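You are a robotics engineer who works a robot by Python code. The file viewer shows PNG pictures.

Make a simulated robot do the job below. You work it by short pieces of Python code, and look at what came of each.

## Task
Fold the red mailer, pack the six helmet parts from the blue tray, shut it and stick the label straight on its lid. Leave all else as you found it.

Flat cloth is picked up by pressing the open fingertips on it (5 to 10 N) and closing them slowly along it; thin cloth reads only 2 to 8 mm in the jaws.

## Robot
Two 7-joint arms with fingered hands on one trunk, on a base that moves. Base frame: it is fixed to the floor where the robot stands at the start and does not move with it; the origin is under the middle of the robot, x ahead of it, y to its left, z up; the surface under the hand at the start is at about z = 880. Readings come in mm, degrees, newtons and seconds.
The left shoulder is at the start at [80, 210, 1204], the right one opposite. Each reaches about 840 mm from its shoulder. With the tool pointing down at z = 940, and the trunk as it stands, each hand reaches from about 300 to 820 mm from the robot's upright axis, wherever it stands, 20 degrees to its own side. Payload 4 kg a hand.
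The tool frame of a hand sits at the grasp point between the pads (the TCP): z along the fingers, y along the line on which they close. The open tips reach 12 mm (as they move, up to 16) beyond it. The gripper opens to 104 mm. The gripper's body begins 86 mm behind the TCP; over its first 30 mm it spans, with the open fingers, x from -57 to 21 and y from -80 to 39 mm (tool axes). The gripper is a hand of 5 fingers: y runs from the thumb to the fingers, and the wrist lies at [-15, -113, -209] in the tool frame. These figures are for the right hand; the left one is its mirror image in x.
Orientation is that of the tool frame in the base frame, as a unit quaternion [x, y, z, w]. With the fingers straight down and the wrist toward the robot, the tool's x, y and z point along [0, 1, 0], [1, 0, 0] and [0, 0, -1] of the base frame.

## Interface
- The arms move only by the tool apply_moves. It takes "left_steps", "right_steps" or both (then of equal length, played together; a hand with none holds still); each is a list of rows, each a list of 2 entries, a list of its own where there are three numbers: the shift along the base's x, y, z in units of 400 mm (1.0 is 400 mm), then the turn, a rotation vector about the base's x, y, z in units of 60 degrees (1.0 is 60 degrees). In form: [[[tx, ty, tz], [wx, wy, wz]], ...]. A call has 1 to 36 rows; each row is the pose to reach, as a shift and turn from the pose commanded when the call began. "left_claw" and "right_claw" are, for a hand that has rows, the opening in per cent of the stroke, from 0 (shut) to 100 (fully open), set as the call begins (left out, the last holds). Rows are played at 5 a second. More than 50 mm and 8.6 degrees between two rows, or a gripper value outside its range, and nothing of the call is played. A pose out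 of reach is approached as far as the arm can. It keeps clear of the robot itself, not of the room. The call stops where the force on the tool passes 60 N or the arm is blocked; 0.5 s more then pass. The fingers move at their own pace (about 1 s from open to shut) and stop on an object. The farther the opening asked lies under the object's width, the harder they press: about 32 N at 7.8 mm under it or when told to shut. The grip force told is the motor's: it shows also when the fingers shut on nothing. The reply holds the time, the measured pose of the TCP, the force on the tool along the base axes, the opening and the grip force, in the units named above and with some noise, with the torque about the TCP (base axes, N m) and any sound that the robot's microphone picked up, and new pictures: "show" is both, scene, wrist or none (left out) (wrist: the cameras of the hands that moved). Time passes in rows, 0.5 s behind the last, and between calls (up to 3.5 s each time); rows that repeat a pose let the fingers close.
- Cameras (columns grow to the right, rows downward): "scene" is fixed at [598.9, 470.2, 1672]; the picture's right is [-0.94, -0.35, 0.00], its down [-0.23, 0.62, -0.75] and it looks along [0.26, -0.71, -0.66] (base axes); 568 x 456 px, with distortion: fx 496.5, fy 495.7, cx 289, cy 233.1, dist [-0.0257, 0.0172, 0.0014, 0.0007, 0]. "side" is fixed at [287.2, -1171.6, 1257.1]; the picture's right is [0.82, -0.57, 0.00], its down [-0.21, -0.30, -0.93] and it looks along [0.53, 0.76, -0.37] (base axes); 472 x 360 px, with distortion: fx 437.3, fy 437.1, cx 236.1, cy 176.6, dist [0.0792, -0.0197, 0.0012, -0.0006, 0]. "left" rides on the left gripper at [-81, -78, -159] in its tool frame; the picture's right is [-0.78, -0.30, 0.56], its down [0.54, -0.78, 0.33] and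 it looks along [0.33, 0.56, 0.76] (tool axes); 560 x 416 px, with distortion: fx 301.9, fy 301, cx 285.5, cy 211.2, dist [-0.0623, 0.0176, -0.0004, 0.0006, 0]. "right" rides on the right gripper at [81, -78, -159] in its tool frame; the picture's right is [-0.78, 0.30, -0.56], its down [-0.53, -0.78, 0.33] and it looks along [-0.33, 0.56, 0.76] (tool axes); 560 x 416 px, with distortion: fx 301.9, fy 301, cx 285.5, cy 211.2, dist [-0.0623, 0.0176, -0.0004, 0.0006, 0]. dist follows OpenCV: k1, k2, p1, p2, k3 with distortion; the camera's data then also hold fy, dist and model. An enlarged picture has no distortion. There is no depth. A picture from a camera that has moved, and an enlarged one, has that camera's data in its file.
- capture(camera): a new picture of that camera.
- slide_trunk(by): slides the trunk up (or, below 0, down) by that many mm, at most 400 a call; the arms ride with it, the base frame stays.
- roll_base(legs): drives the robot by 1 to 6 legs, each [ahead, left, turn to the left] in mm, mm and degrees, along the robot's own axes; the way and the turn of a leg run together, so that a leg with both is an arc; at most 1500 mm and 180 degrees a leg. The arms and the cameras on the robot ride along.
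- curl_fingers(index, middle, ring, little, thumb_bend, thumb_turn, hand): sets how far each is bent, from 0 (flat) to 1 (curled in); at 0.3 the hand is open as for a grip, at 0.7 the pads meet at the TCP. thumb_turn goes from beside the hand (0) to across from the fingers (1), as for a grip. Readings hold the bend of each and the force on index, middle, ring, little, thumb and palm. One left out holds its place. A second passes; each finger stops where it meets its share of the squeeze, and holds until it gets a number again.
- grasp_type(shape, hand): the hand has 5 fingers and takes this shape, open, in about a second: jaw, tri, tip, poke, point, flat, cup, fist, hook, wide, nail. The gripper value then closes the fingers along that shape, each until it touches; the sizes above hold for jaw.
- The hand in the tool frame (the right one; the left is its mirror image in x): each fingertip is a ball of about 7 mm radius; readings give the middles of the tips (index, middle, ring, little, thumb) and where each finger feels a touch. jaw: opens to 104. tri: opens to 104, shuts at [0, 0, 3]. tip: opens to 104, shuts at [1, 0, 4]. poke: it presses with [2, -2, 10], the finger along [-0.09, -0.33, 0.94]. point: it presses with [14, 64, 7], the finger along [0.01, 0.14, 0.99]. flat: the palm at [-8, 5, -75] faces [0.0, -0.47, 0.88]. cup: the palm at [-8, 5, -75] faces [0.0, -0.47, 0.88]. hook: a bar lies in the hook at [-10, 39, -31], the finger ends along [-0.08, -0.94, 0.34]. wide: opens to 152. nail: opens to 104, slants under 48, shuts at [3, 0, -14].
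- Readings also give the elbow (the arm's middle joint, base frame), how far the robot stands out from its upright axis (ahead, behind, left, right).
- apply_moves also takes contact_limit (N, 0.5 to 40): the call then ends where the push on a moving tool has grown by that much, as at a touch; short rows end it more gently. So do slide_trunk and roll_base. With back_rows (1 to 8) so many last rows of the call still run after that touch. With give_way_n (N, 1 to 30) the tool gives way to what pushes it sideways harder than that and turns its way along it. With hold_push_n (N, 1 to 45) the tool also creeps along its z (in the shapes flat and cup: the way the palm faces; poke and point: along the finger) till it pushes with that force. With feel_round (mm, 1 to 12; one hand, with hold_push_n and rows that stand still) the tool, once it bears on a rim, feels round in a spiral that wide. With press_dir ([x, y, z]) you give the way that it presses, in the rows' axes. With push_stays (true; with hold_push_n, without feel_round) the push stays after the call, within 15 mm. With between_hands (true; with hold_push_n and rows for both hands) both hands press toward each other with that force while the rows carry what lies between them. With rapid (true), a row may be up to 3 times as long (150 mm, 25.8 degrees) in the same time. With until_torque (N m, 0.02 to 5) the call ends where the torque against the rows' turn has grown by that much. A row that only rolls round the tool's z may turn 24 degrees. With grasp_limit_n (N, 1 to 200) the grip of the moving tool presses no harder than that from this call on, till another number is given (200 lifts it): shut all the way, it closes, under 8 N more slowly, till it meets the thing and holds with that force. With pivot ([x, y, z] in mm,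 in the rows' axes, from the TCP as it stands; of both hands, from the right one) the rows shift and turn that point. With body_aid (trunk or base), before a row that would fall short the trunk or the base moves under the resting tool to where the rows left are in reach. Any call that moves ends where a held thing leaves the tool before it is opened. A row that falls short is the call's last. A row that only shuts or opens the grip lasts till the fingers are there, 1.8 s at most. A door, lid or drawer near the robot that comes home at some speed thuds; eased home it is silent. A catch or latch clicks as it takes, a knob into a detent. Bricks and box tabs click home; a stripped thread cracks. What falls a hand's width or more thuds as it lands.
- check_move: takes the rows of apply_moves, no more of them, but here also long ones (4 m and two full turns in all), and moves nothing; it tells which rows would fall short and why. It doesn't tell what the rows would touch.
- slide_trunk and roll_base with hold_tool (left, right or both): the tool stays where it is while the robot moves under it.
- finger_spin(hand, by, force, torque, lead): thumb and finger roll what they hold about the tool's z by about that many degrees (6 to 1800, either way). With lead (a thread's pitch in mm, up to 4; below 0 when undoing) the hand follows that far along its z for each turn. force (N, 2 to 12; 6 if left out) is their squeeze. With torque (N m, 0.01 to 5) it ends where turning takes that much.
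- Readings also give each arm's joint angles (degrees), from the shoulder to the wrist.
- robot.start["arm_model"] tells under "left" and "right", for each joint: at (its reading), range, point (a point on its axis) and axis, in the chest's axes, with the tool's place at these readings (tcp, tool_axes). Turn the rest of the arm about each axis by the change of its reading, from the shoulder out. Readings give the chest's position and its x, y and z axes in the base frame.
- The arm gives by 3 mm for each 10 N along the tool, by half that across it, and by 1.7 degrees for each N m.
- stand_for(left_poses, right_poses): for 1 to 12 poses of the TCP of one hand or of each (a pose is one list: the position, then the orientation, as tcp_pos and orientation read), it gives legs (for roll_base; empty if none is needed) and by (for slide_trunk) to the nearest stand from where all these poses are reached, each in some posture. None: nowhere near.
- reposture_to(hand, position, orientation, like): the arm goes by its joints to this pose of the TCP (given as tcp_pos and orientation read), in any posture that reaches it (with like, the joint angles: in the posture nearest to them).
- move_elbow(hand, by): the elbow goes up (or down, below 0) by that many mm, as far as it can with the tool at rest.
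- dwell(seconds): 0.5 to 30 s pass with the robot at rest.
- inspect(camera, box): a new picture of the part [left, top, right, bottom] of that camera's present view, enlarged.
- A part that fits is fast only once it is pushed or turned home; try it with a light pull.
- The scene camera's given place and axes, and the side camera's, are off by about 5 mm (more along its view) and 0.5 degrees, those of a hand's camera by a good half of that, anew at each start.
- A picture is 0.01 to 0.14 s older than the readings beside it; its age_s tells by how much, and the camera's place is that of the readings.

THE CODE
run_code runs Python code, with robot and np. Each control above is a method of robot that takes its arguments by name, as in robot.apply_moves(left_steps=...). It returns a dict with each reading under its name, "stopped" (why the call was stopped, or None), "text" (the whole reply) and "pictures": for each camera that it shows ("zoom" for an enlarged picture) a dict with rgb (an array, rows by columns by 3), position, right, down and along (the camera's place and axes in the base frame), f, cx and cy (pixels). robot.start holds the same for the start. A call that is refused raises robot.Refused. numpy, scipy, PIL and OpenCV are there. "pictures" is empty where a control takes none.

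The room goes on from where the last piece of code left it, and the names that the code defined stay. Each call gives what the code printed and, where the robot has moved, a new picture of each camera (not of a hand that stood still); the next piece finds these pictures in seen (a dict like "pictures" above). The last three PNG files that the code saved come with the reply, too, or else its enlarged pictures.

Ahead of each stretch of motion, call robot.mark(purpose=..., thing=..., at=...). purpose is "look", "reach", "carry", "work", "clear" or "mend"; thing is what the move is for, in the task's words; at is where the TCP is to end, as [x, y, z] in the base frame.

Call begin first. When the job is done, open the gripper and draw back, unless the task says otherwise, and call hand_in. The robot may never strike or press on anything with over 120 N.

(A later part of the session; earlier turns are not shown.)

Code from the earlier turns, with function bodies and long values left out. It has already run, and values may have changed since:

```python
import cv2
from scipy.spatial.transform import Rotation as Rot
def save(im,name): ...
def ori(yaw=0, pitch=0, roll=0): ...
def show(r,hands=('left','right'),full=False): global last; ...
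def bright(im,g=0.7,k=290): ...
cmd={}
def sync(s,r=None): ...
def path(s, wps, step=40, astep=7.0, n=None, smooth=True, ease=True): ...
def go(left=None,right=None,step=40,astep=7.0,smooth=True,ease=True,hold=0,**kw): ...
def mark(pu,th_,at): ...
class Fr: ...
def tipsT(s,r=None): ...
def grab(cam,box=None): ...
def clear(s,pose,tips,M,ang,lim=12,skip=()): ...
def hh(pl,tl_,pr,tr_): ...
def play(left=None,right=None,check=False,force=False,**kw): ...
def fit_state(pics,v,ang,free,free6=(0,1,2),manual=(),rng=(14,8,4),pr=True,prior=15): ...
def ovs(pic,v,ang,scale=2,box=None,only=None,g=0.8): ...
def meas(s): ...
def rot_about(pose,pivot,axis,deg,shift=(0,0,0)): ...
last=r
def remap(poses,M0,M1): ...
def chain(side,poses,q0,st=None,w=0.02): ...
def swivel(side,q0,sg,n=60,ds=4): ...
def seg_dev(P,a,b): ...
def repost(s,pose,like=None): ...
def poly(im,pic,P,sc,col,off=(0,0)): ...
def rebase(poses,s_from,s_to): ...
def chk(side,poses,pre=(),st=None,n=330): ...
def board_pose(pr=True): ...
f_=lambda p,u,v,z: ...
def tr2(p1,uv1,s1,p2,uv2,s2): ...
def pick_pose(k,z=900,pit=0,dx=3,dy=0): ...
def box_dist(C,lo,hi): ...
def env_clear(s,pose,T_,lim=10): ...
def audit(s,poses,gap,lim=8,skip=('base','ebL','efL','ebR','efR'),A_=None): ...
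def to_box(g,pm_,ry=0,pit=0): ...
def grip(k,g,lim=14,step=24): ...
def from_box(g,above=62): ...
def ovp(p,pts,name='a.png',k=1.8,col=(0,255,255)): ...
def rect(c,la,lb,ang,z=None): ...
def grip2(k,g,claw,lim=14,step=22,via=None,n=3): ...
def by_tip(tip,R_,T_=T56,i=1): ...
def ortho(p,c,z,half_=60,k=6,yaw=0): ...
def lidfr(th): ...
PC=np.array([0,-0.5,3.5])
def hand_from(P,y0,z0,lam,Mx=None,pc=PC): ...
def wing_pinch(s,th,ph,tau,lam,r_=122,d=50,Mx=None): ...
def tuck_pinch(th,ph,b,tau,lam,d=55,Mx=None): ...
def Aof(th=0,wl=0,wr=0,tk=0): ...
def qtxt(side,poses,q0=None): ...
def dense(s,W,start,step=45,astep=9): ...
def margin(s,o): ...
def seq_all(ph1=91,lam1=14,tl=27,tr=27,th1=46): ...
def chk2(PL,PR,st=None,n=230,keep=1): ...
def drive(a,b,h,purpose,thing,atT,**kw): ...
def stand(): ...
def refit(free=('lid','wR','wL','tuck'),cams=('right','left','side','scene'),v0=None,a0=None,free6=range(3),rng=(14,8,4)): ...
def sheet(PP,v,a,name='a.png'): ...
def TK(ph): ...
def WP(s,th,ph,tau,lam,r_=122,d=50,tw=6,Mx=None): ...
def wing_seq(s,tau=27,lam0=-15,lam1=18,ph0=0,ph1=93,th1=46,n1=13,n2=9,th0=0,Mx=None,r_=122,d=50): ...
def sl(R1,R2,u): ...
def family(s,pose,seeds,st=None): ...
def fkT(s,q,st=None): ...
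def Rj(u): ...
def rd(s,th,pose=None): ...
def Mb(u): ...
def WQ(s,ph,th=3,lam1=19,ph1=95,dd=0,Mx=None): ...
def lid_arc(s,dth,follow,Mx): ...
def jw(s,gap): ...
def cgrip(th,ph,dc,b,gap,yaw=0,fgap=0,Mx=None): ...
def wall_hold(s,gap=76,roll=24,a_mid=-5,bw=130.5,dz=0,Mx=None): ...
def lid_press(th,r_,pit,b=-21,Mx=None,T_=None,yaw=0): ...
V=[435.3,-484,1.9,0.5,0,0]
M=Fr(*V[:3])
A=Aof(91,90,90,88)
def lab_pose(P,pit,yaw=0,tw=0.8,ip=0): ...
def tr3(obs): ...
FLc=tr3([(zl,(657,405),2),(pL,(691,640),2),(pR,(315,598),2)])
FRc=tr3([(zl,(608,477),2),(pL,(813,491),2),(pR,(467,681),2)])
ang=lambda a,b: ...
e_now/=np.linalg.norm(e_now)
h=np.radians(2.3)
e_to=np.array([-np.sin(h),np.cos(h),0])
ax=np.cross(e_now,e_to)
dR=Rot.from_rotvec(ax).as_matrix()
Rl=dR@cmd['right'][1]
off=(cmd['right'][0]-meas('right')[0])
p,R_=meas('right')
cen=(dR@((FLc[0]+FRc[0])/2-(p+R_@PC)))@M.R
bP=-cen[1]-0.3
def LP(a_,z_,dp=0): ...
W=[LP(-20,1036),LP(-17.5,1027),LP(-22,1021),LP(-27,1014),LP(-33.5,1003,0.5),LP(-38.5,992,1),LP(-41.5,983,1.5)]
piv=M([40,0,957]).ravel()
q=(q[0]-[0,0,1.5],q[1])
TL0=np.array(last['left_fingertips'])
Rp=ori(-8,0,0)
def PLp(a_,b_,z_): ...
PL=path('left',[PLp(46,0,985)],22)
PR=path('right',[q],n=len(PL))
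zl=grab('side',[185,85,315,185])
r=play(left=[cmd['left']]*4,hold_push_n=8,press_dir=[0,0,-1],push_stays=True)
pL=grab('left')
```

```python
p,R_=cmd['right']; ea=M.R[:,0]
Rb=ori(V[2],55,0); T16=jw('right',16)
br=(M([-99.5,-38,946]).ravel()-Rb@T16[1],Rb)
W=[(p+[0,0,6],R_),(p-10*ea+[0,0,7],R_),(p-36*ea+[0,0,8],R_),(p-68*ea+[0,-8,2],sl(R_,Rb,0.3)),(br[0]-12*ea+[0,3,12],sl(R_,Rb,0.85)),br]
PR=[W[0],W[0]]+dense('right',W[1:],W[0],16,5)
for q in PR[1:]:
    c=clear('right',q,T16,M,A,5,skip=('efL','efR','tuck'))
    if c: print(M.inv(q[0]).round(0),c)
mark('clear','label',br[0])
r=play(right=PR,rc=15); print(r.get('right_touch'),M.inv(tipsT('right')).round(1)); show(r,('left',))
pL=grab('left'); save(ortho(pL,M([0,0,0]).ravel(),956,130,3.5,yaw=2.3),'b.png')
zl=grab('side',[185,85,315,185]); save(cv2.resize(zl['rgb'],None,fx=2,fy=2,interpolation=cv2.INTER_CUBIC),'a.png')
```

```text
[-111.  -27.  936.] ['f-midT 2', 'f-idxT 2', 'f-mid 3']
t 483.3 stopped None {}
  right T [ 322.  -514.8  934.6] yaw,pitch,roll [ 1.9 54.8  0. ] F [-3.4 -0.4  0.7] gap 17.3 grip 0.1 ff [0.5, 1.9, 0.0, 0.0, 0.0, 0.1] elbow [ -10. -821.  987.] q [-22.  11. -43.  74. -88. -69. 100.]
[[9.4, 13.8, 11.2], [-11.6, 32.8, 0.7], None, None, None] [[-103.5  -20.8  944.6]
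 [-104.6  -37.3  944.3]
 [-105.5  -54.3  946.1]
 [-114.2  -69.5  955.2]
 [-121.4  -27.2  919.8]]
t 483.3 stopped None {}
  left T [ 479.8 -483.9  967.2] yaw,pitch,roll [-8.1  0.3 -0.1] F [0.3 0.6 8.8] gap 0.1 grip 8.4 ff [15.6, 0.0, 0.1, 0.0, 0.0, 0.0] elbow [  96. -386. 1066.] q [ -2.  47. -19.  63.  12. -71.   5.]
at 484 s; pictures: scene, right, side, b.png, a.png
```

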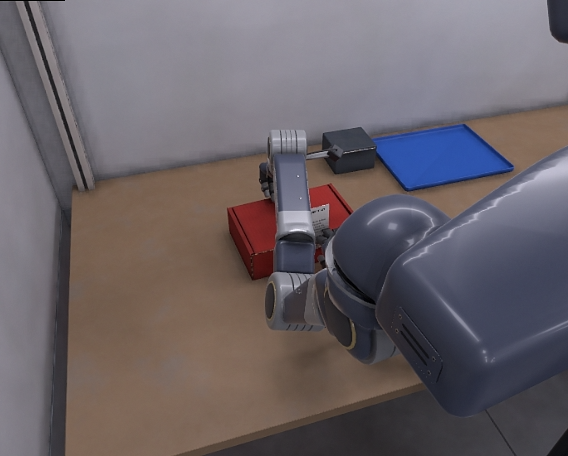

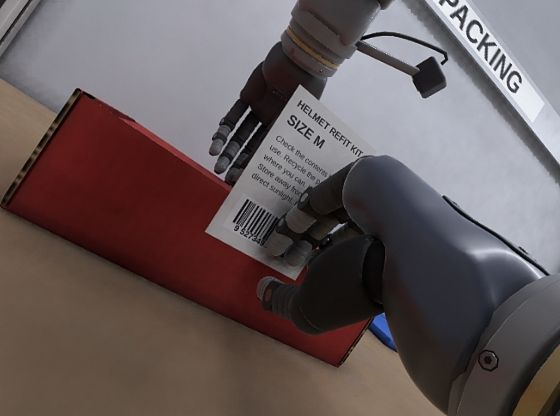

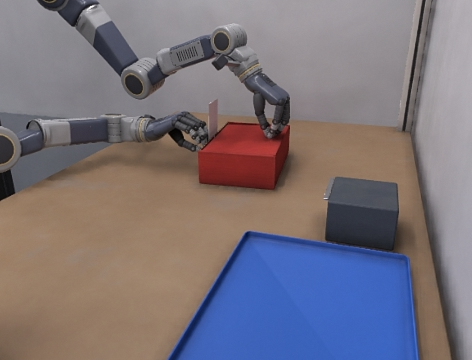

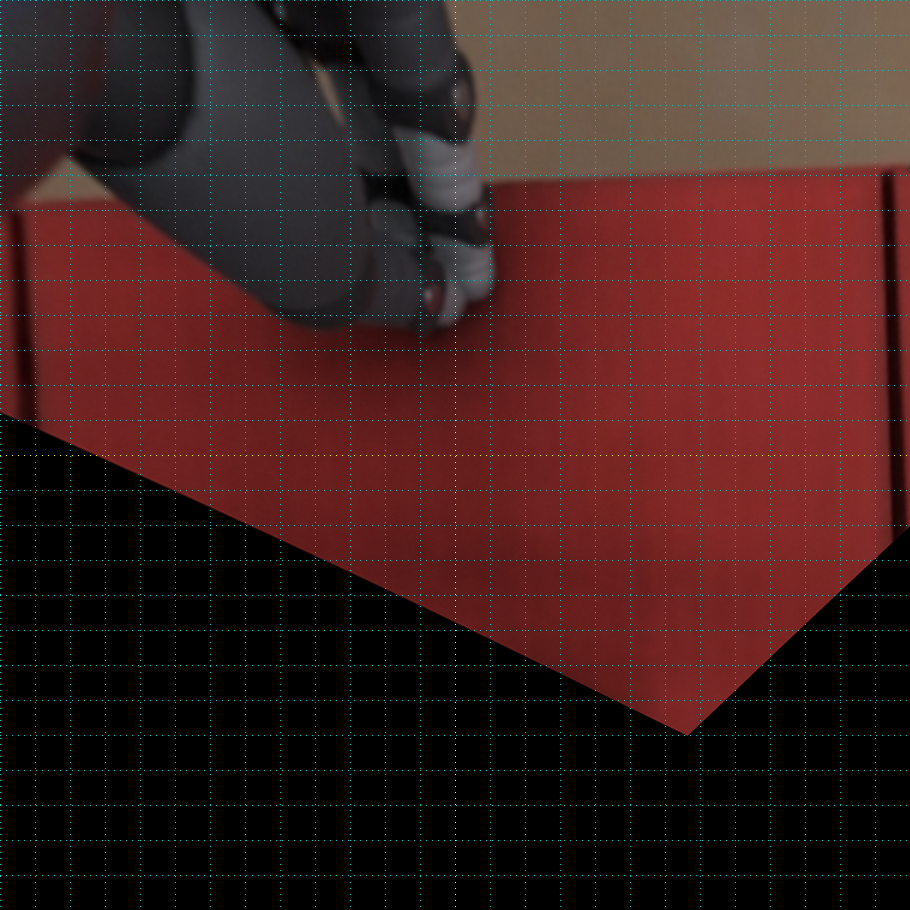

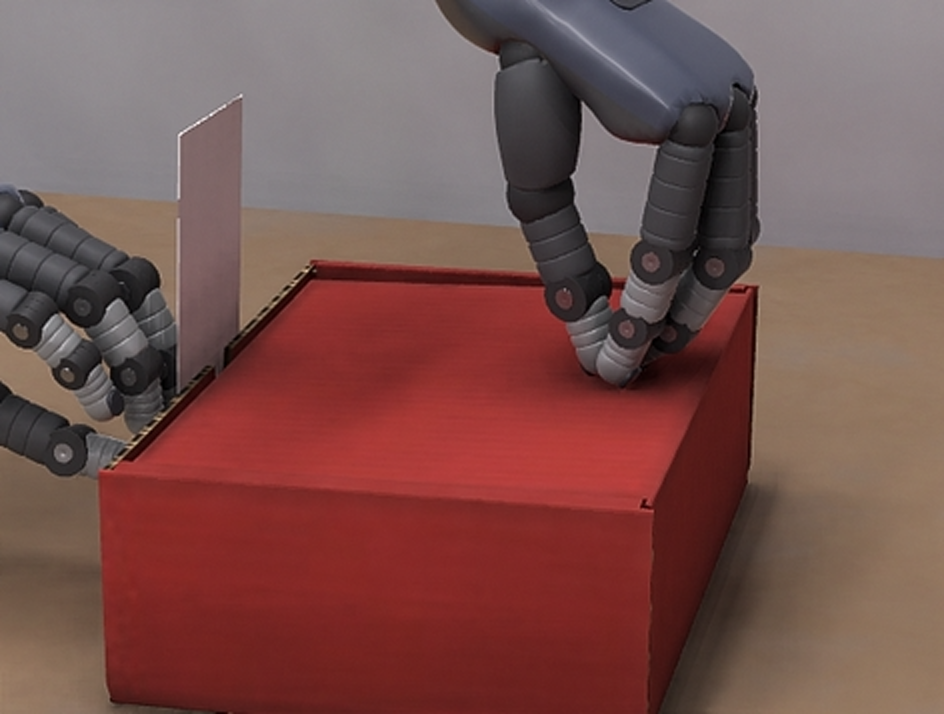

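```python
print(r['text'][:200]); print([l for l in r['text'].split('\n') if not l.startswith(('left_','right_'))])
V1,A1,PP=refit(free=('lid',),v0=[428,-484,4.4,0.5,0,0],rng=(14,8,4))
zr=grab('right',[180,70,400,310]); save(cv2.resize(bright(zr['rgb']),None,fx=2.2,fy=2.2,interpolation=cv2.INTER_CUBIC),'a.png')
zc=grab('scene',[295,190,355,270]); save(cv2.resize(bright(zc['rgb']),None,fx=1.6,fy=1.6,interpolation=cv2.INTER_CUBIC),'b.png')
z2=grab('side',[185,92,245,162]); save(cv2.resize(bright(z2['rgb']),None,fx=2.2,fy=2.2,interpolation=cv2.INTER_CUBIC),'c.png')
```

```text
time: 483.3
left_tcp_pos: [924.4, -387.4, 967.2]
left_orientation: [0.967, 0.255, 0.0, 0.003]
left_ft_force: [0.7, 0.1, 8.8]
left_still pressing with: 8
left_wrist_torque: [-0.06, 0.05, 0.02]
left_fin
['time: 483.3', "right joints allow a turn about the tool's z of: [40.0, -40.0]", 'trunk travel left (down, up): [-659.0, 181.0]', 'robot x, y, heading: [410.9, 29.2, -45.1]', 'stands out: [703.0, 270.0, 277.0, 294.0]', 'chest position: [417.9, 29.6, 1283.5]', 'chest axes: [[0.7079, -0.7063, -0.0014], [0.7063, 0.7079, 0.0], [0.001, -0.0009, 1.0]]']
pose [ 426.6 -483.2    2.5    0.5    0.     0. ] {'f': 86.0, 'efL': 90.5, 'efR': 90.0, 'b': 90.0, 'lid': 92.8, 'wL': 90.0, 'tuck': 88.0, 'ebL': 85.0, 'wR': 90.0, 'ebR': 90.0, 'oL': 90.0, 'iL': 180.0, 'oR': 90.0, 'iR': 180.0} [45, 1, 97, 78] med 2.23
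at 484 s; pictures: a.png, b.png, c.png
```

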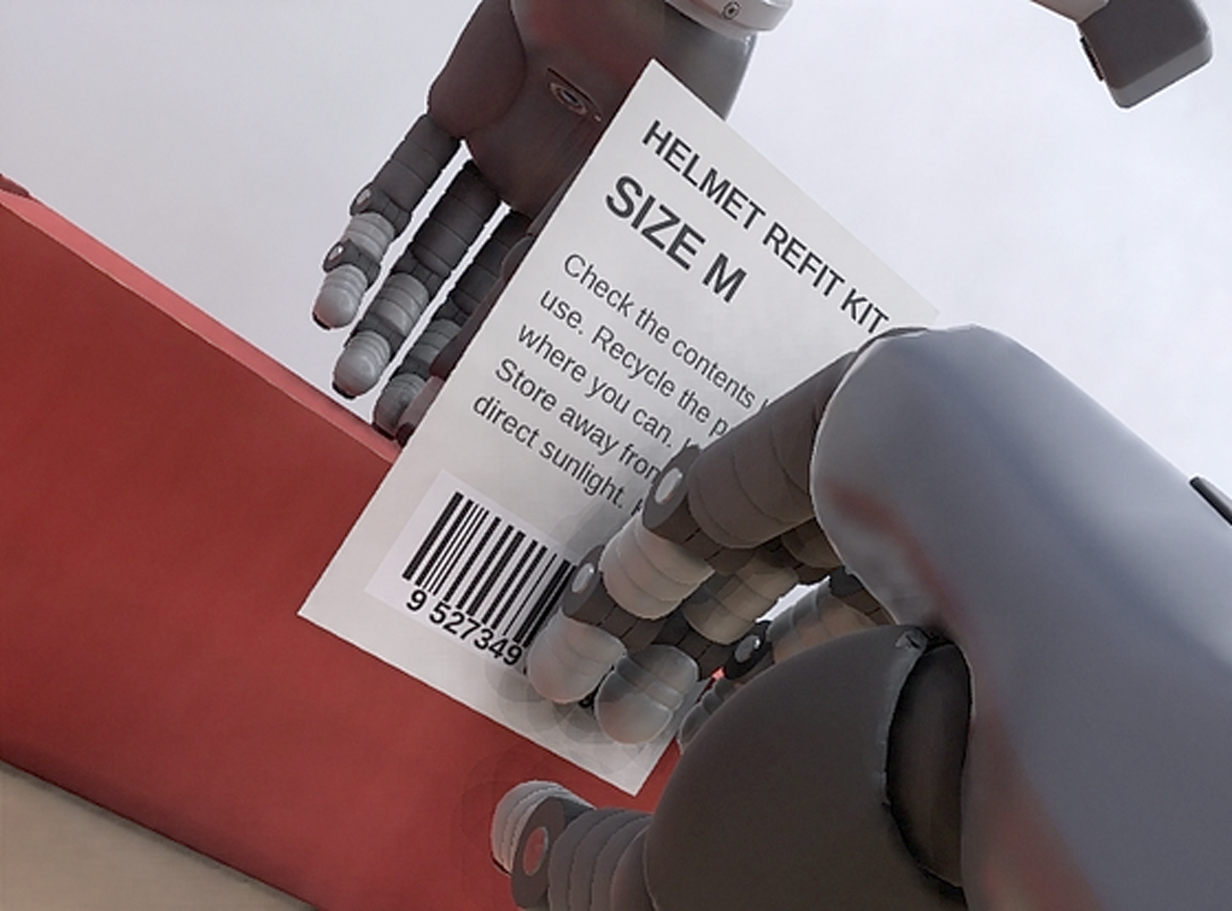

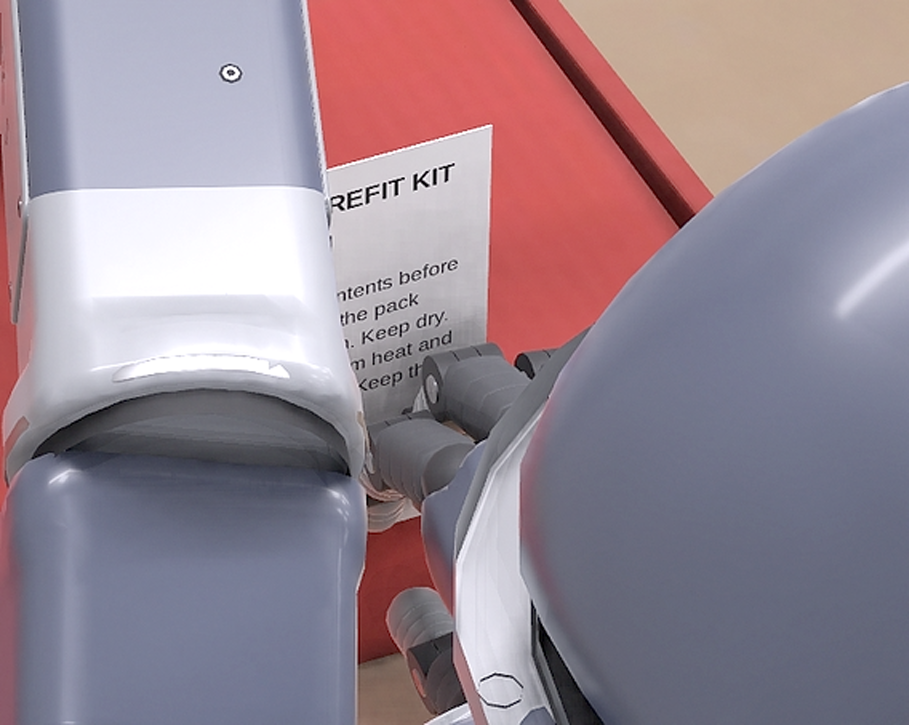

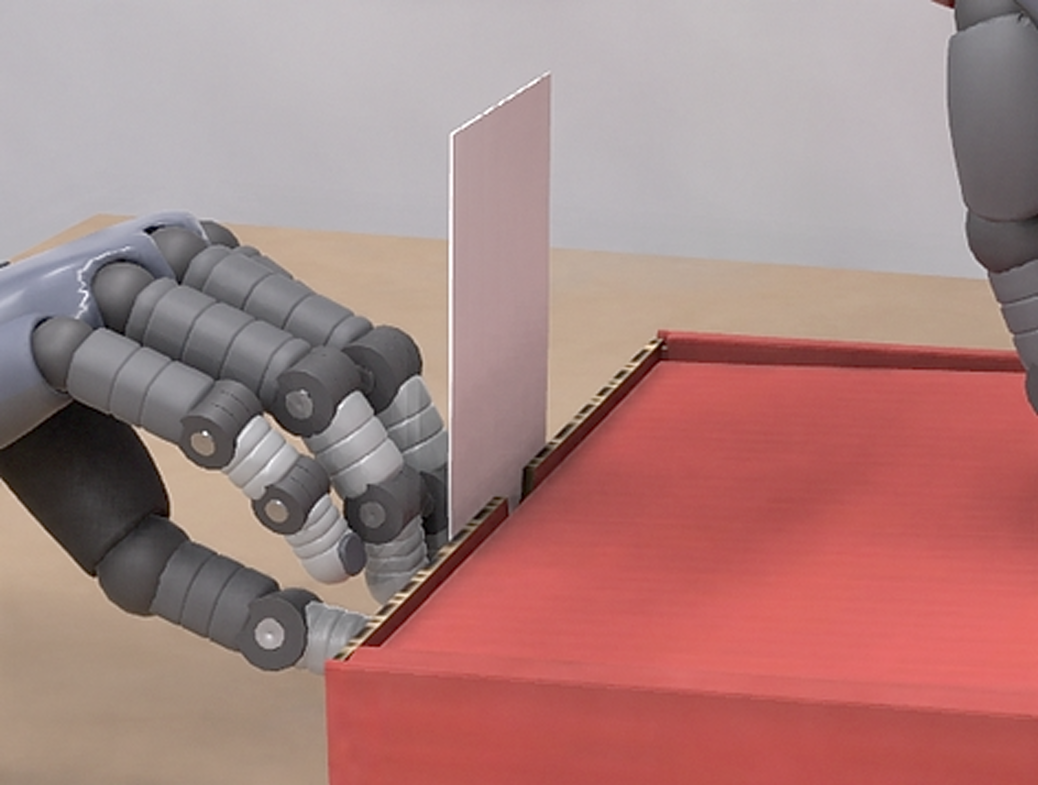

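```python
TLc=tr3([(zr,(654,59),2.2),(z2,(549,72),2.2)]); TRc=tr3([(zc,(492,125),1.6),(z2,(451,134),2.2)])
print(TLc,TRc)
# box corners by hand
c1=tr3([(z2,(330,661),2.2),(zc,(0,0),1.6)]) if False else None
pL=PP['left']; pS=grab('side',[185,85,315,185]); pCz=grab('scene',[215,170,365,290])
save(cv2.resize(pCz['rgb'],None,fx=1.8,fy=1.8,interpolation=cv2.INTER_CUBIC),'a.png')
a_=Aof(92,90,90,88); a_['f']=90
V1,A1=fit_state([pL,pS,pCz],[427,-483,4.4,0.5,0,0],a_,[],free6=range(3),rng=(6,4,3))
save(np.hstack([ovs(pS,V1,A1,1.6,only=('f','oR','lid','b','sL')),ovs(pL,V1,A1,571/416,only=('f','sR','lid','b','sL'))[:ovs(pS,V1,A1,1.6).shape[0]]]),'b.png')
```

```text
(array([ 338.8, -460. , 1040.8]), array([0.7, 0.7])) (array([ 345.3, -537.1, 1042.5]), array([0.6, 0.6]))
pose [ 427.5 -481.5    5.4    0.5    0.     0. ] {'f': 90.0, 'efL': 90.5, 'efR': 90.0, 'b': 90.0, 'lid': 92.0, 'wL': 90.0, 'tuck': 88.0, 'ebL': 85.0, 'wR': 90.0, 'ebR': 90.0, 'oL': 90.0, 'iL': 180.0, 'oR': 90.0, 'iR': 180.0} [6, 38, 47] med 0.70
at 484 s; pictures: a.png, b.png
```

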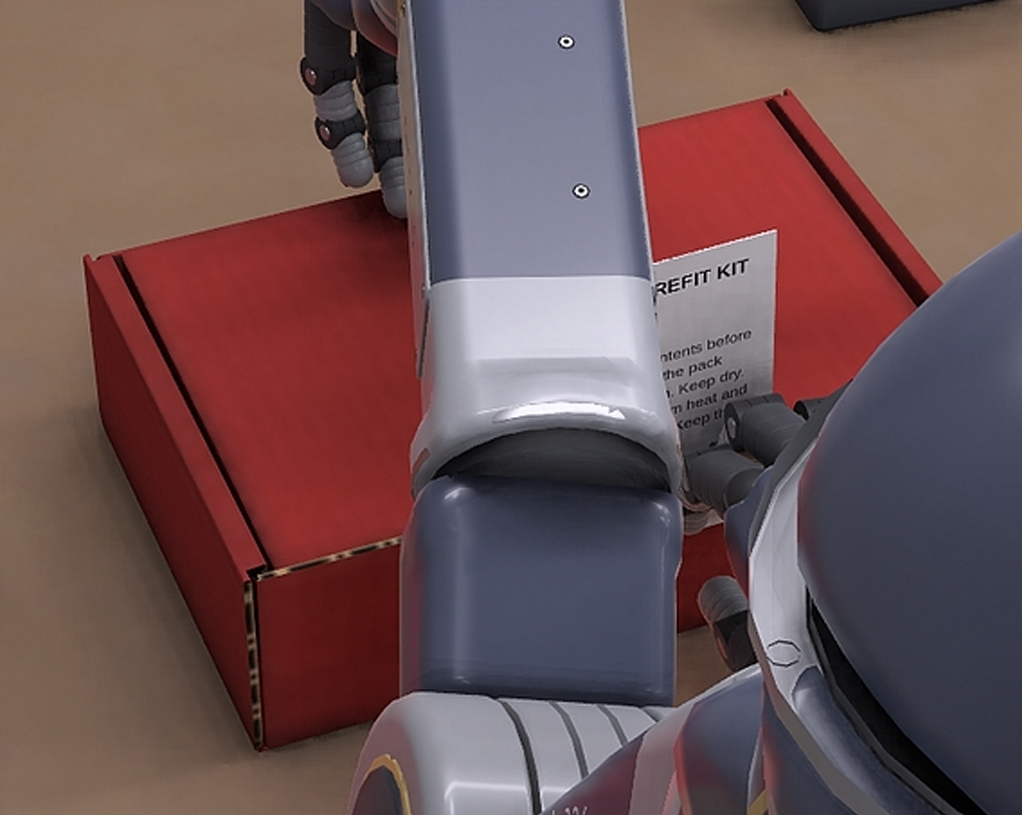

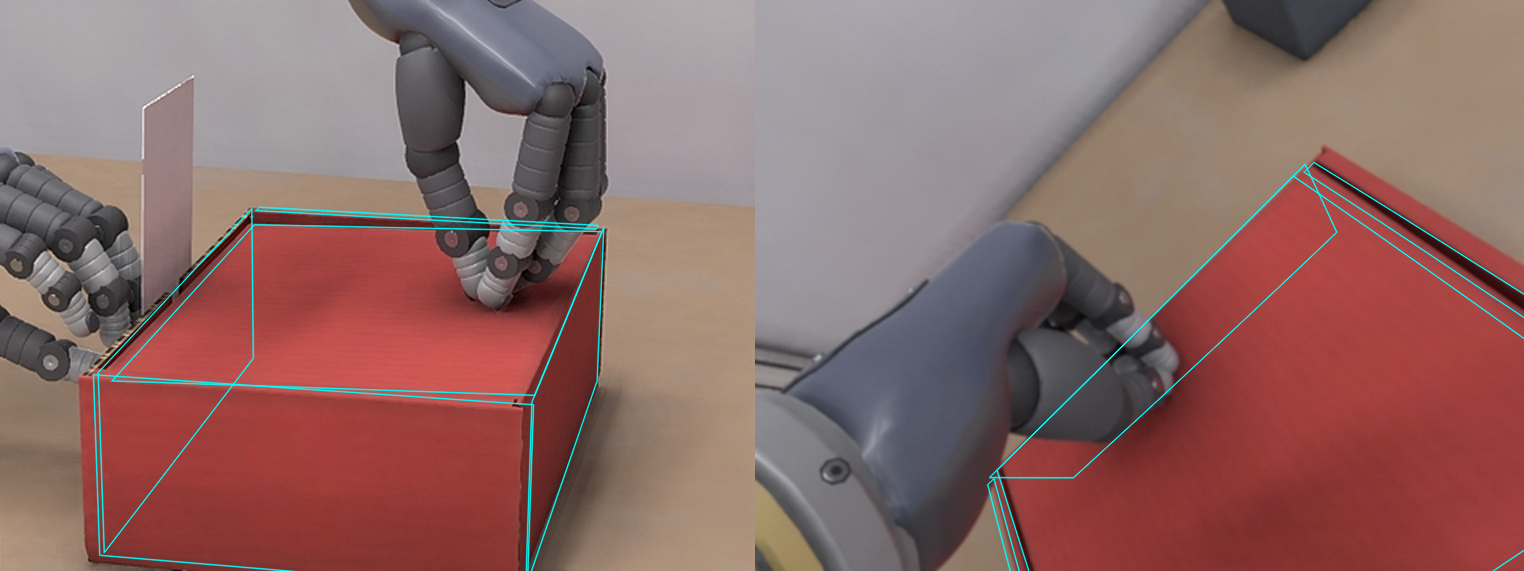

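```python
V=[427,-484.5,4.7,0.5,0,0]; M=Fr(*V[:3]); A=Aof(92,90,90,88); A['f']=89
sync('left'); cmd['left']=(cmd['left'][0]-[0,0,2.5],cmd['left'][1])
Rg=ori(4.8,0,0)@Rot.from_euler('z',2.5,degrees=True).as_matrix()
gT=(np.array([342.3,-499,1029])-Rg@[0,-2,3.5],Rg)
W=[(cmd['left'][0]+[-6,0,45],cmd['left'][1]),(np.array([400,-494,1066]),Rg),(gT[0]+[6,0,36],Rg),(gT[0]+[0,0,18],Rg)]
PL=path('left',W,28); TR_=np.array(last['right_fingertips'])
print([hh(q,jw('left',36),meas('right'),TR_) for q in PL[-4:]+[gT]],chk('left',PL+[gT]))
mark('mend','label',gT[0])
r=play(left=PL,lc=36,grasp_limit_n=12); print((PL[-1][0]-meas('left')[0]).round(1))
z2=grab('side',[175,70,255,165]); save(cv2.resize(bright(z2['rgb']),None,fx=2,fy=2,interpolation=cv2.INTER_CUBIC),'a.png')
zL=grab('left',[220,190,420,380]); save(cv2.resize(bright(zL['rgb']),None,fx=1.6,fy=1.6,interpolation=cv2.INTER_CUBIC),'b.png')
```

```text
['thT/mid 73', 'thT/mid 66', 'thT/idx 58', 'thT/idx 43', 'thT/idx 28'] every row is in reach
t 486.6 stopped None {}
  left T [ 343.4 -497.5 1048.7] yaw,pitch,roll [ 2.4 -0.4  0. ] F [-1.2  0.1  0.2] gap 37.2 grip 0.1 ff [0.1, 0.1, 0.0, 0.0, 0.1, 0.0] elbow [  54. -396. 1034.] q [  -4.   37.  -21.  102.    1. -102.   20.]
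[ 0.9 -1.5  1.8]
at 487 s; pictures: scene, left, side, a.png, b.png
```

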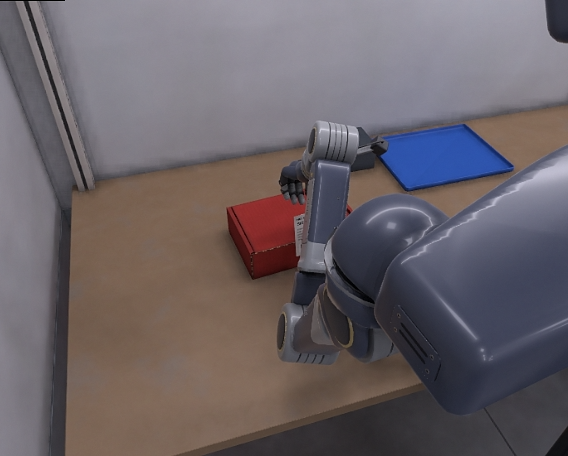

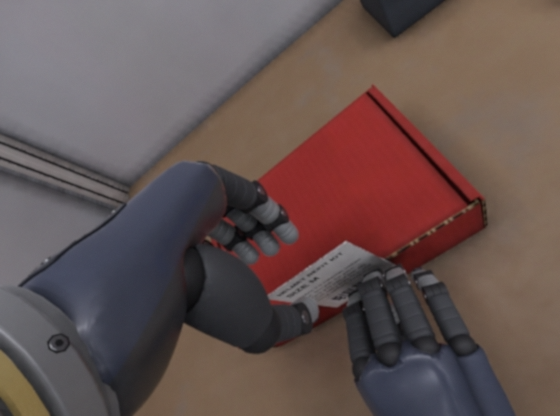

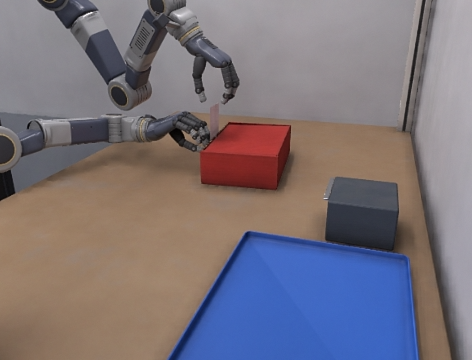

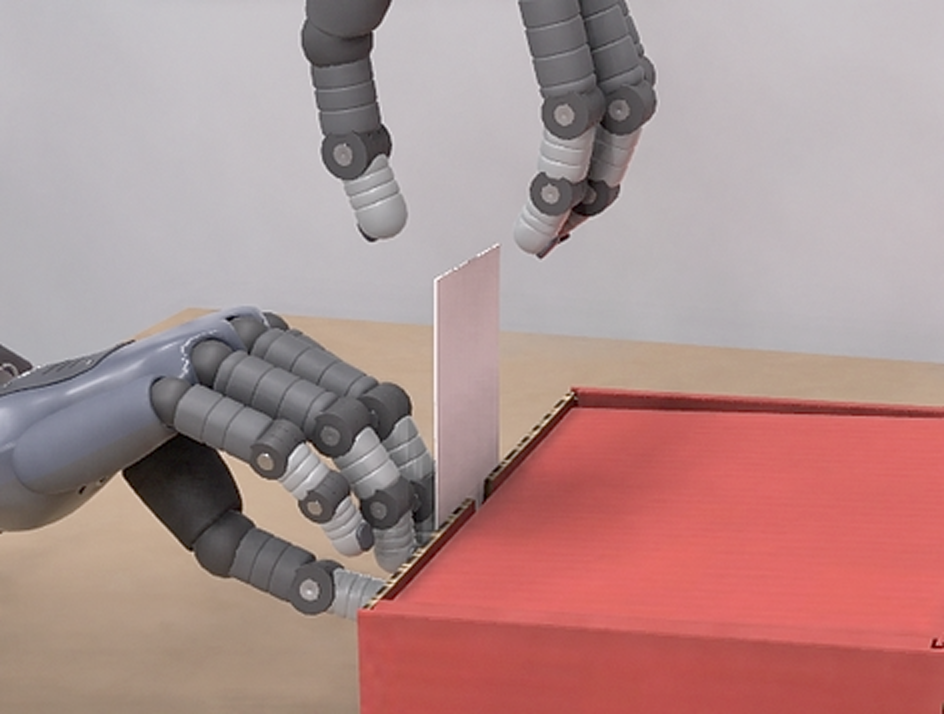

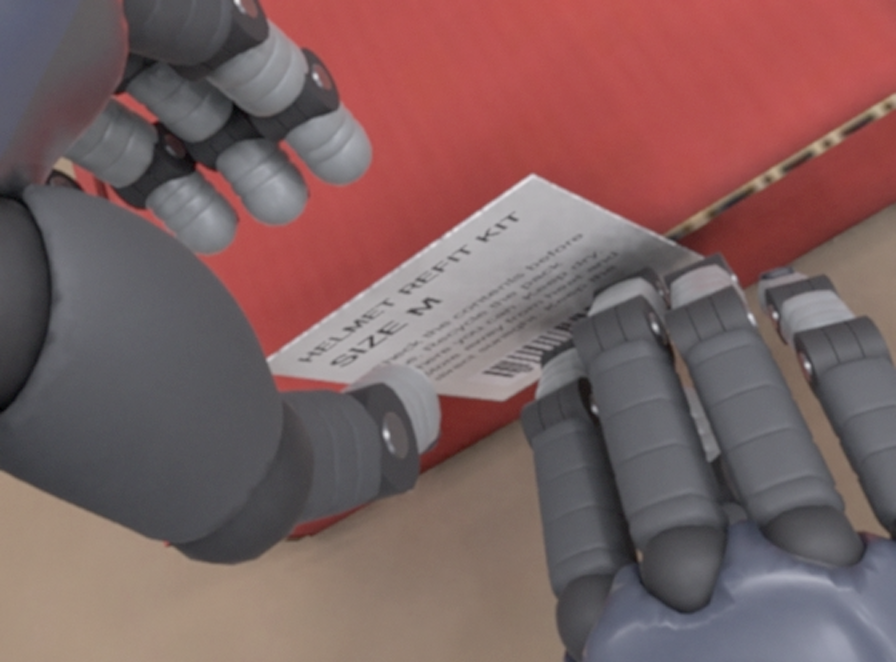

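```python
TLc=tr3([(zL,(268,360),1.6),(z2,(498,244),2)]); TRc=tr3([(zL,(533,175),1.6),(z2,(436,280),2)]); print(TLc,TRc)
c=(TLc[0]+TRc[0])/2; off=cmd['left'][0]-meas('left')[0]
gT=(c-[0,0,12]-Rg@[0,-2,3.5]+off*[1,1,0.5],Rg)
r=go(left=[gT],step=9)
r=play(left=[gT]*2,lc=0,grasp_limit_n=12); print(r.get('left_touch'),r.get('right_touch')); show(r,('right',))
z2=grab('side',[175,70,255,165]); save(cv2.resize(bright(z2['rgb']),None,fx=2,fy=2,interpolation=cv2.INTER_CUBIC),'a.png')
```

```text
(array([ 341.8, -463. , 1030.4]), array([0.3, 0.3])) (array([ 348. , -534.6, 1034.6]), array([0.1, 0.1]))
t 487.7 stopped None {}
  left T [ 346.3 -499.9 1022.8] yaw,pitch,roll [ 2.4 -0.5 -0.1] F [ 0.1 -0.5 -0.8] gap 37.2 grip 0.0 ff [0.0, 0.0, 0.1, 0.1, 0.0, 0.0] elbow [  41. -395. 1026.] q [ -3.  34. -22. 100.  -0. -97.  20.]
t 489.8 stopped None {}
  left T [ 346.6 -499.8 1022.7] yaw,pitch,roll [ 2.4 -0.4  0. ] F [ 0.5  0.3 -0.8] gap 0.0 grip 11.9 ff [6.9, 1.8, 0.0, 0.0, 9.9, 0.0] elbow [  41. -395. 1026.] q [ -3.  34. -22. 100.  -0. -97.  20.]
[[-7.2, -1.6, 3.8], [11.2, -2.9, 3.3], None, None, [0.3, -3.2, 2.9]] None
t 489.8 stopped None {}
  right T [ 323.9 -513.3  934. ] yaw,pitch,roll [ 1.9 54.7 -0. ] F [ 0.5  1.  -0.2] gap 15.9 grip 0.0 ff [0.1, 0.0, 0.1, 0.0, 0.0, 0.1] elbow [ -11. -819.  988.] q [-22.  11. -43.  74. -88. -69. 100.]
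at 490 s; pictures: scene, left, side, a.png
```

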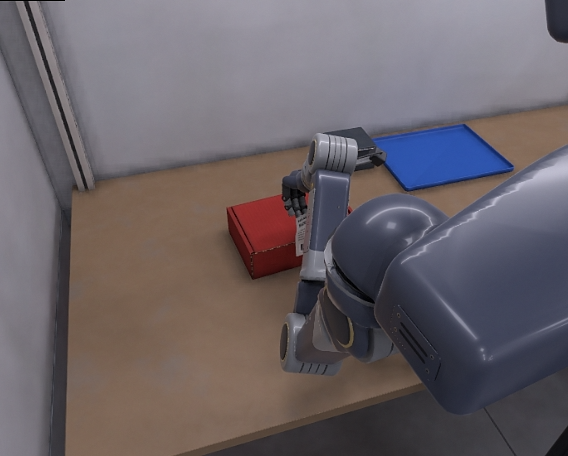

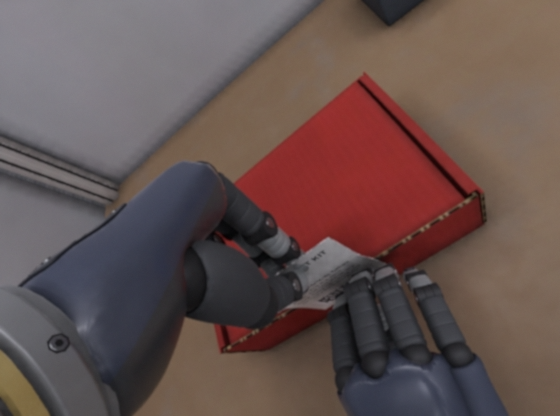

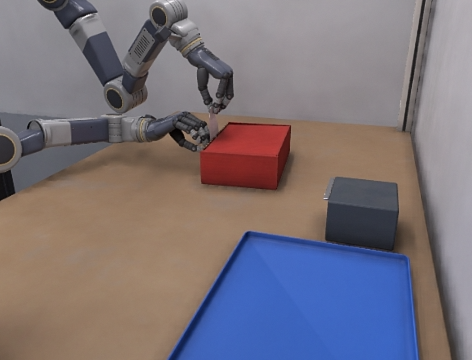

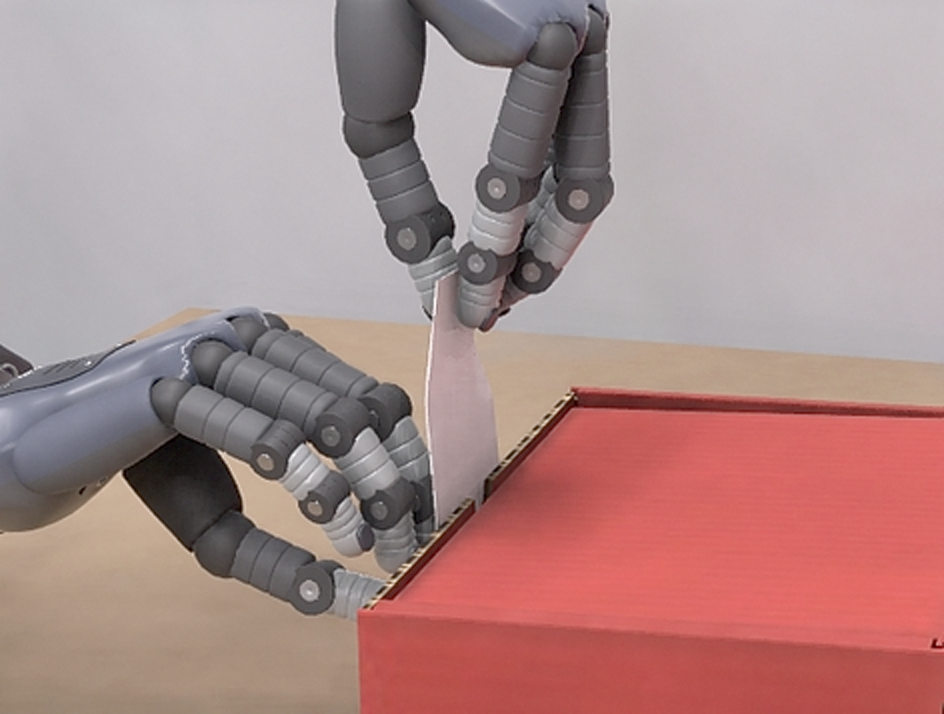

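```python
pl_,Rl_=cmd['left']; pr_0,Rr_=cmd['right']; ea=M.R[:,0]
PR=[(pr_0-ea*x+[0,0,z_],Rr_) for x,z_ in((10,0),(24,2),(36,4),(42,6))]
PL=[(pl_-ea*x+[0,0,z_],Rl_) for x,z_ in((0,0),(4,1),(9,5),(12,12))]
mark('mend','label',PL[-1][0])
r=play(left=PL,right=PR); print(r.get('left_touch'))
z2=grab('side',[175,70,255,165]); save(cv2.resize(bright(z2['rgb']),None,fx=2,fy=2,interpolation=cv2.INTER_CUBIC),'a.png')
```

```text
t 491.1 stopped None {}
  left T [ 333.3 -501.1 1036.5] yaw,pitch,roll [ 2.4 -0.4  0. ] F [-0.2  1.  -1.1] gap 0.0 grip 11.9 ff [7.6, 2.7, 0.0, 0.0, 10.0, 0.0] elbow [  41. -396. 1024.] q [  -4.   34.  -22.  104.   -0. -100.   21.]
  right T [ 281.1 -520.2  944.1] yaw,pitch,roll [ 2.  54.6 -0.1] F [-0.5  0.1  0.3] gap 15.9 grip 0.1 ff [0.0, 0.1, 0.0, 0.1, 0.1, 0.1] elbow [ -32. -831.  982.] q [-23.   6. -44.  80. -90. -73.  97.]
[[-3.5, -1.6, 4.3], [10.8, -2.7, 2.7], None, None, [0.8, -3.1, 3.0]]
at 491 s; pictures: scene, right, left, side, a.png
```

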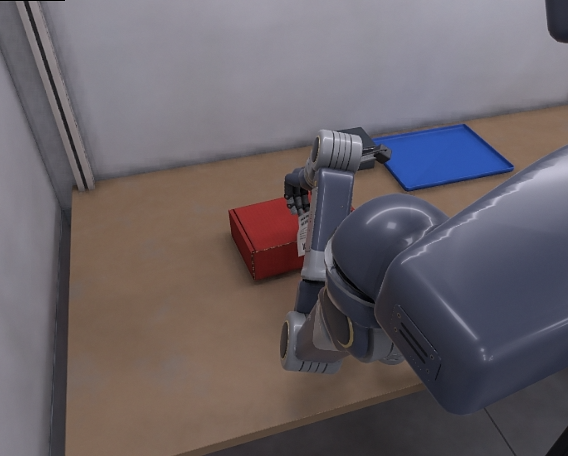

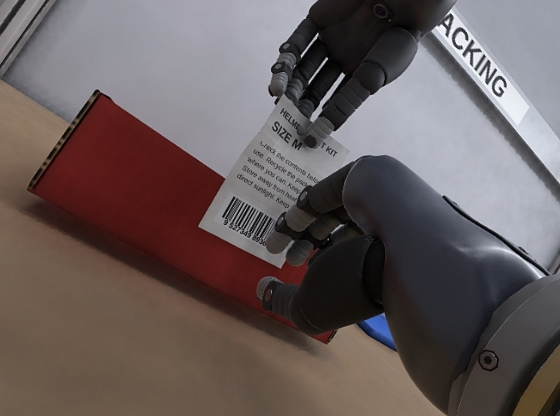

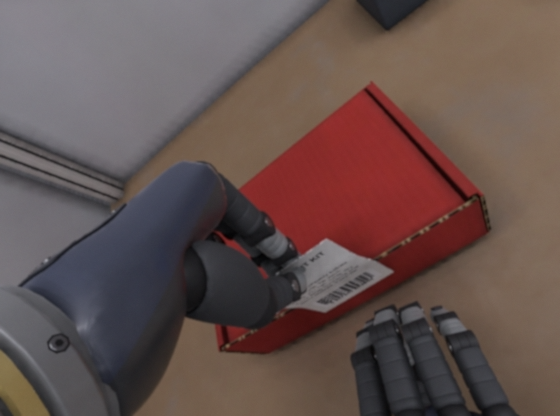

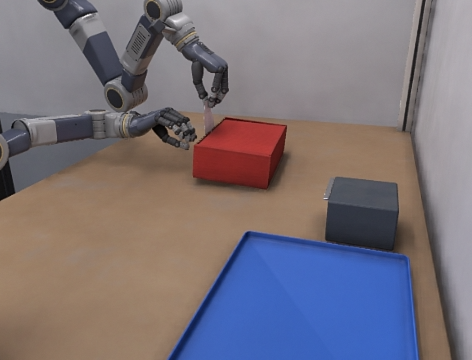

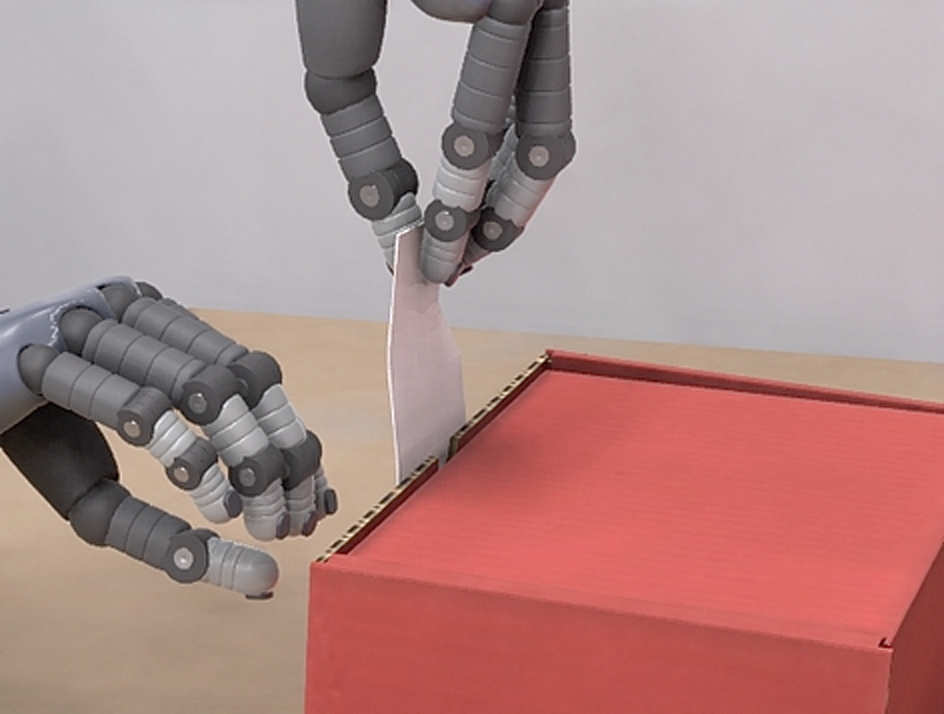

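```python
Mn=Fr(409,-486,4.7)
Rh=ori(30,32,0); T0=jw('right',16)
def RPp(a_,b_,z_,Mx): 
    i=np.argmin((T0@Rh.T)[:,2]); return (Mx([a_,b_,z_+7]).ravel()-Rh@T0[i],Rh)
print((T0@Rh.T).round(1))
pl_,Rl_=cmd['left']; ea=Mn.R[:,0]
Lq=(pl_-8*ea-[0,0,15],Rl_)
for beta,pit in((0,0),(50,14)):
    E=Mn([-86,-14,957]).ravel(); Rq=ori(2.4,pit,0); Lp=(E+(62+beta*0.4)*(-np.sin(np.radians(beta))*ea+[0,0,np.cos(np.radians(beta))])-Rq@[0,-2,3.5],Rq)
    print(beta,Lp[0].round(0),hh(Lp,jw('left',0),RPp(-50,-82,954,Mn),T0),chk('left',[Lq,Lp]))
W=[(Mn([-150,-85,975]).ravel(),sl(cmd['right'][1],Rh,0.35)),(Mn([-100,-95,1005]).ravel(),sl(cmd['right'][1],Rh,0.85)),RPp(-50,-84,972,Mn)]
PR=path('right',W,26,7); PL=[(pl_-8*ea*u-[0,0,15*u],Rl_) for u in(0.25,0.55,0.85,1)]; PL+=[PL[-1]]*(len(PR)-4)
print(len(PR),[hh(a,jw('left',0),b,T0) for a,b in list(zip(PL,PR))[::2]],chk2(PL,PR))
print([clear('right',q,T0,Mn,A,8,skip=('efL','efR','tuck','wR')) for q in PR])
```

```text
[[  9.7  12.5   4.7]
 [ 18.3  -2.1   4.6]
 [ 25.2 -16.8   8.4]
 [ 27.7 -32.7  20.1]
 [-10.5  -5.9 -10.8]]
0 [ 326. -507. 1022.] idx/idx 36 every row is in reach
50 [ 263. -512. 1014.] th/cam 28 every row is in reach
11 ['thT/mid 52', 'thT/idx 65', 'thT/idx 69', 'idx/idx 56', 'idx/idx 46', 'idx/idx 40'] every row is in reach
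[[], [], [], [], [], [], [], [], [], [], []]
at 491 s; pictures: scene, side
```

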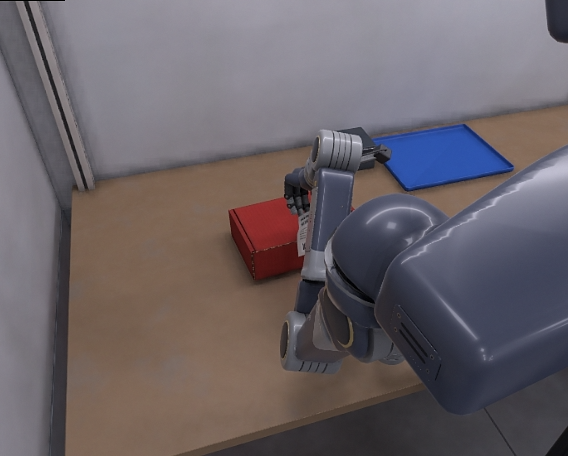

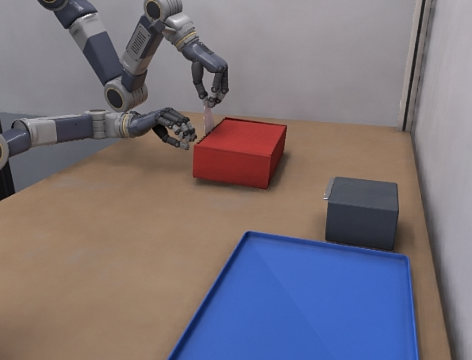

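```python
T0=jw('right',0); Rh=ori(32,30,0)
W=[(Mn([-150,-85,975]).ravel(),sl(cmd['right'][1],Rh,0.35)),(Mn([-100,-95,1002]).ravel(),sl(cmd['right'][1],Rh,0.85)),RPp(-48,-84,968,Mn)]
PR=path('right',W,26,7); PL=[(pl_-8*ea*u-[0,0,15*u],Rl_) for u in(0.25,0.55,0.85,1)]; PL+=[PL[-1]]*(len(PR)-4)
mark('mend','mailer, held down to peel the label off its wall',PR[-1][0])
r=play(left=PL,right=PR,rc=0); print(r.get('left_touch'))
pL=grab('left'); pS=grab('side',[175,85,305,195]); pCz=grab('scene',[215,170,365,290])
a_=dict(A); V1,A1=fit_state([pL,pS,pCz],[409,-486,4.7,0.5,0,0],a_,[],free6=range(3),rng=(14,8,4))
save(ovs(pS,V1,A1,2,only=('f','oR','lid','b','sL')),'a.png'); save(ovs(pL,V1,A1,1.7,only=('f','sR','lid','b','sL')),'b.png')
```

```text
t 494.3 stopped None {}
  left T [ 325.3 -502.2 1022.8] yaw,pitch,roll [ 2.4 -0.5 -0.1] F [ 0.1 -0.1  0.7] gap 0.0 grip 12.4 ff [7.8, 2.7, 0.0, 0.0, 10.6, 0.0] elbow [  26. -396. 1016.] q [ -4.  31. -22. 105.  -2. -99.  21.]
  right T [ 372.6 -571.2  980.7] yaw,pitch,roll [31.8 30.1 -0.1] F [ 0.9 -0.6  0.3] gap 0.1 grip 8.2 ff [0.0, 0.0, 0.0, 0.0, 0.0, 0.0] elbow [ -33. -824.  986.] q [-11.   8. -10. 102.   5. -43.  -4.]
[[-3.8, -2.7, 3.2], [11.2, -1.9, 3.6], None, None, [0.6, -3.2, 3.1]]
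pose [ 407.5 -483.4    4.2    0.5    0.     0. ] {'f': 89.0, 'efL': 90.5, 'efR': 90.0, 'b': 90.0, 'lid': 92.0, 'wL': 90.0, 'tuck': 88.0, 'ebL': 85.0, 'wR': 90.0, 'ebR': 90.0, 'oL': 90.0, 'iL': 180.0, 'oR': 90.0, 'iR': 180.0} [62, 32, 50] med 1.20
at 494 s; pictures: scene, right, left, side, a.png, b.png
```

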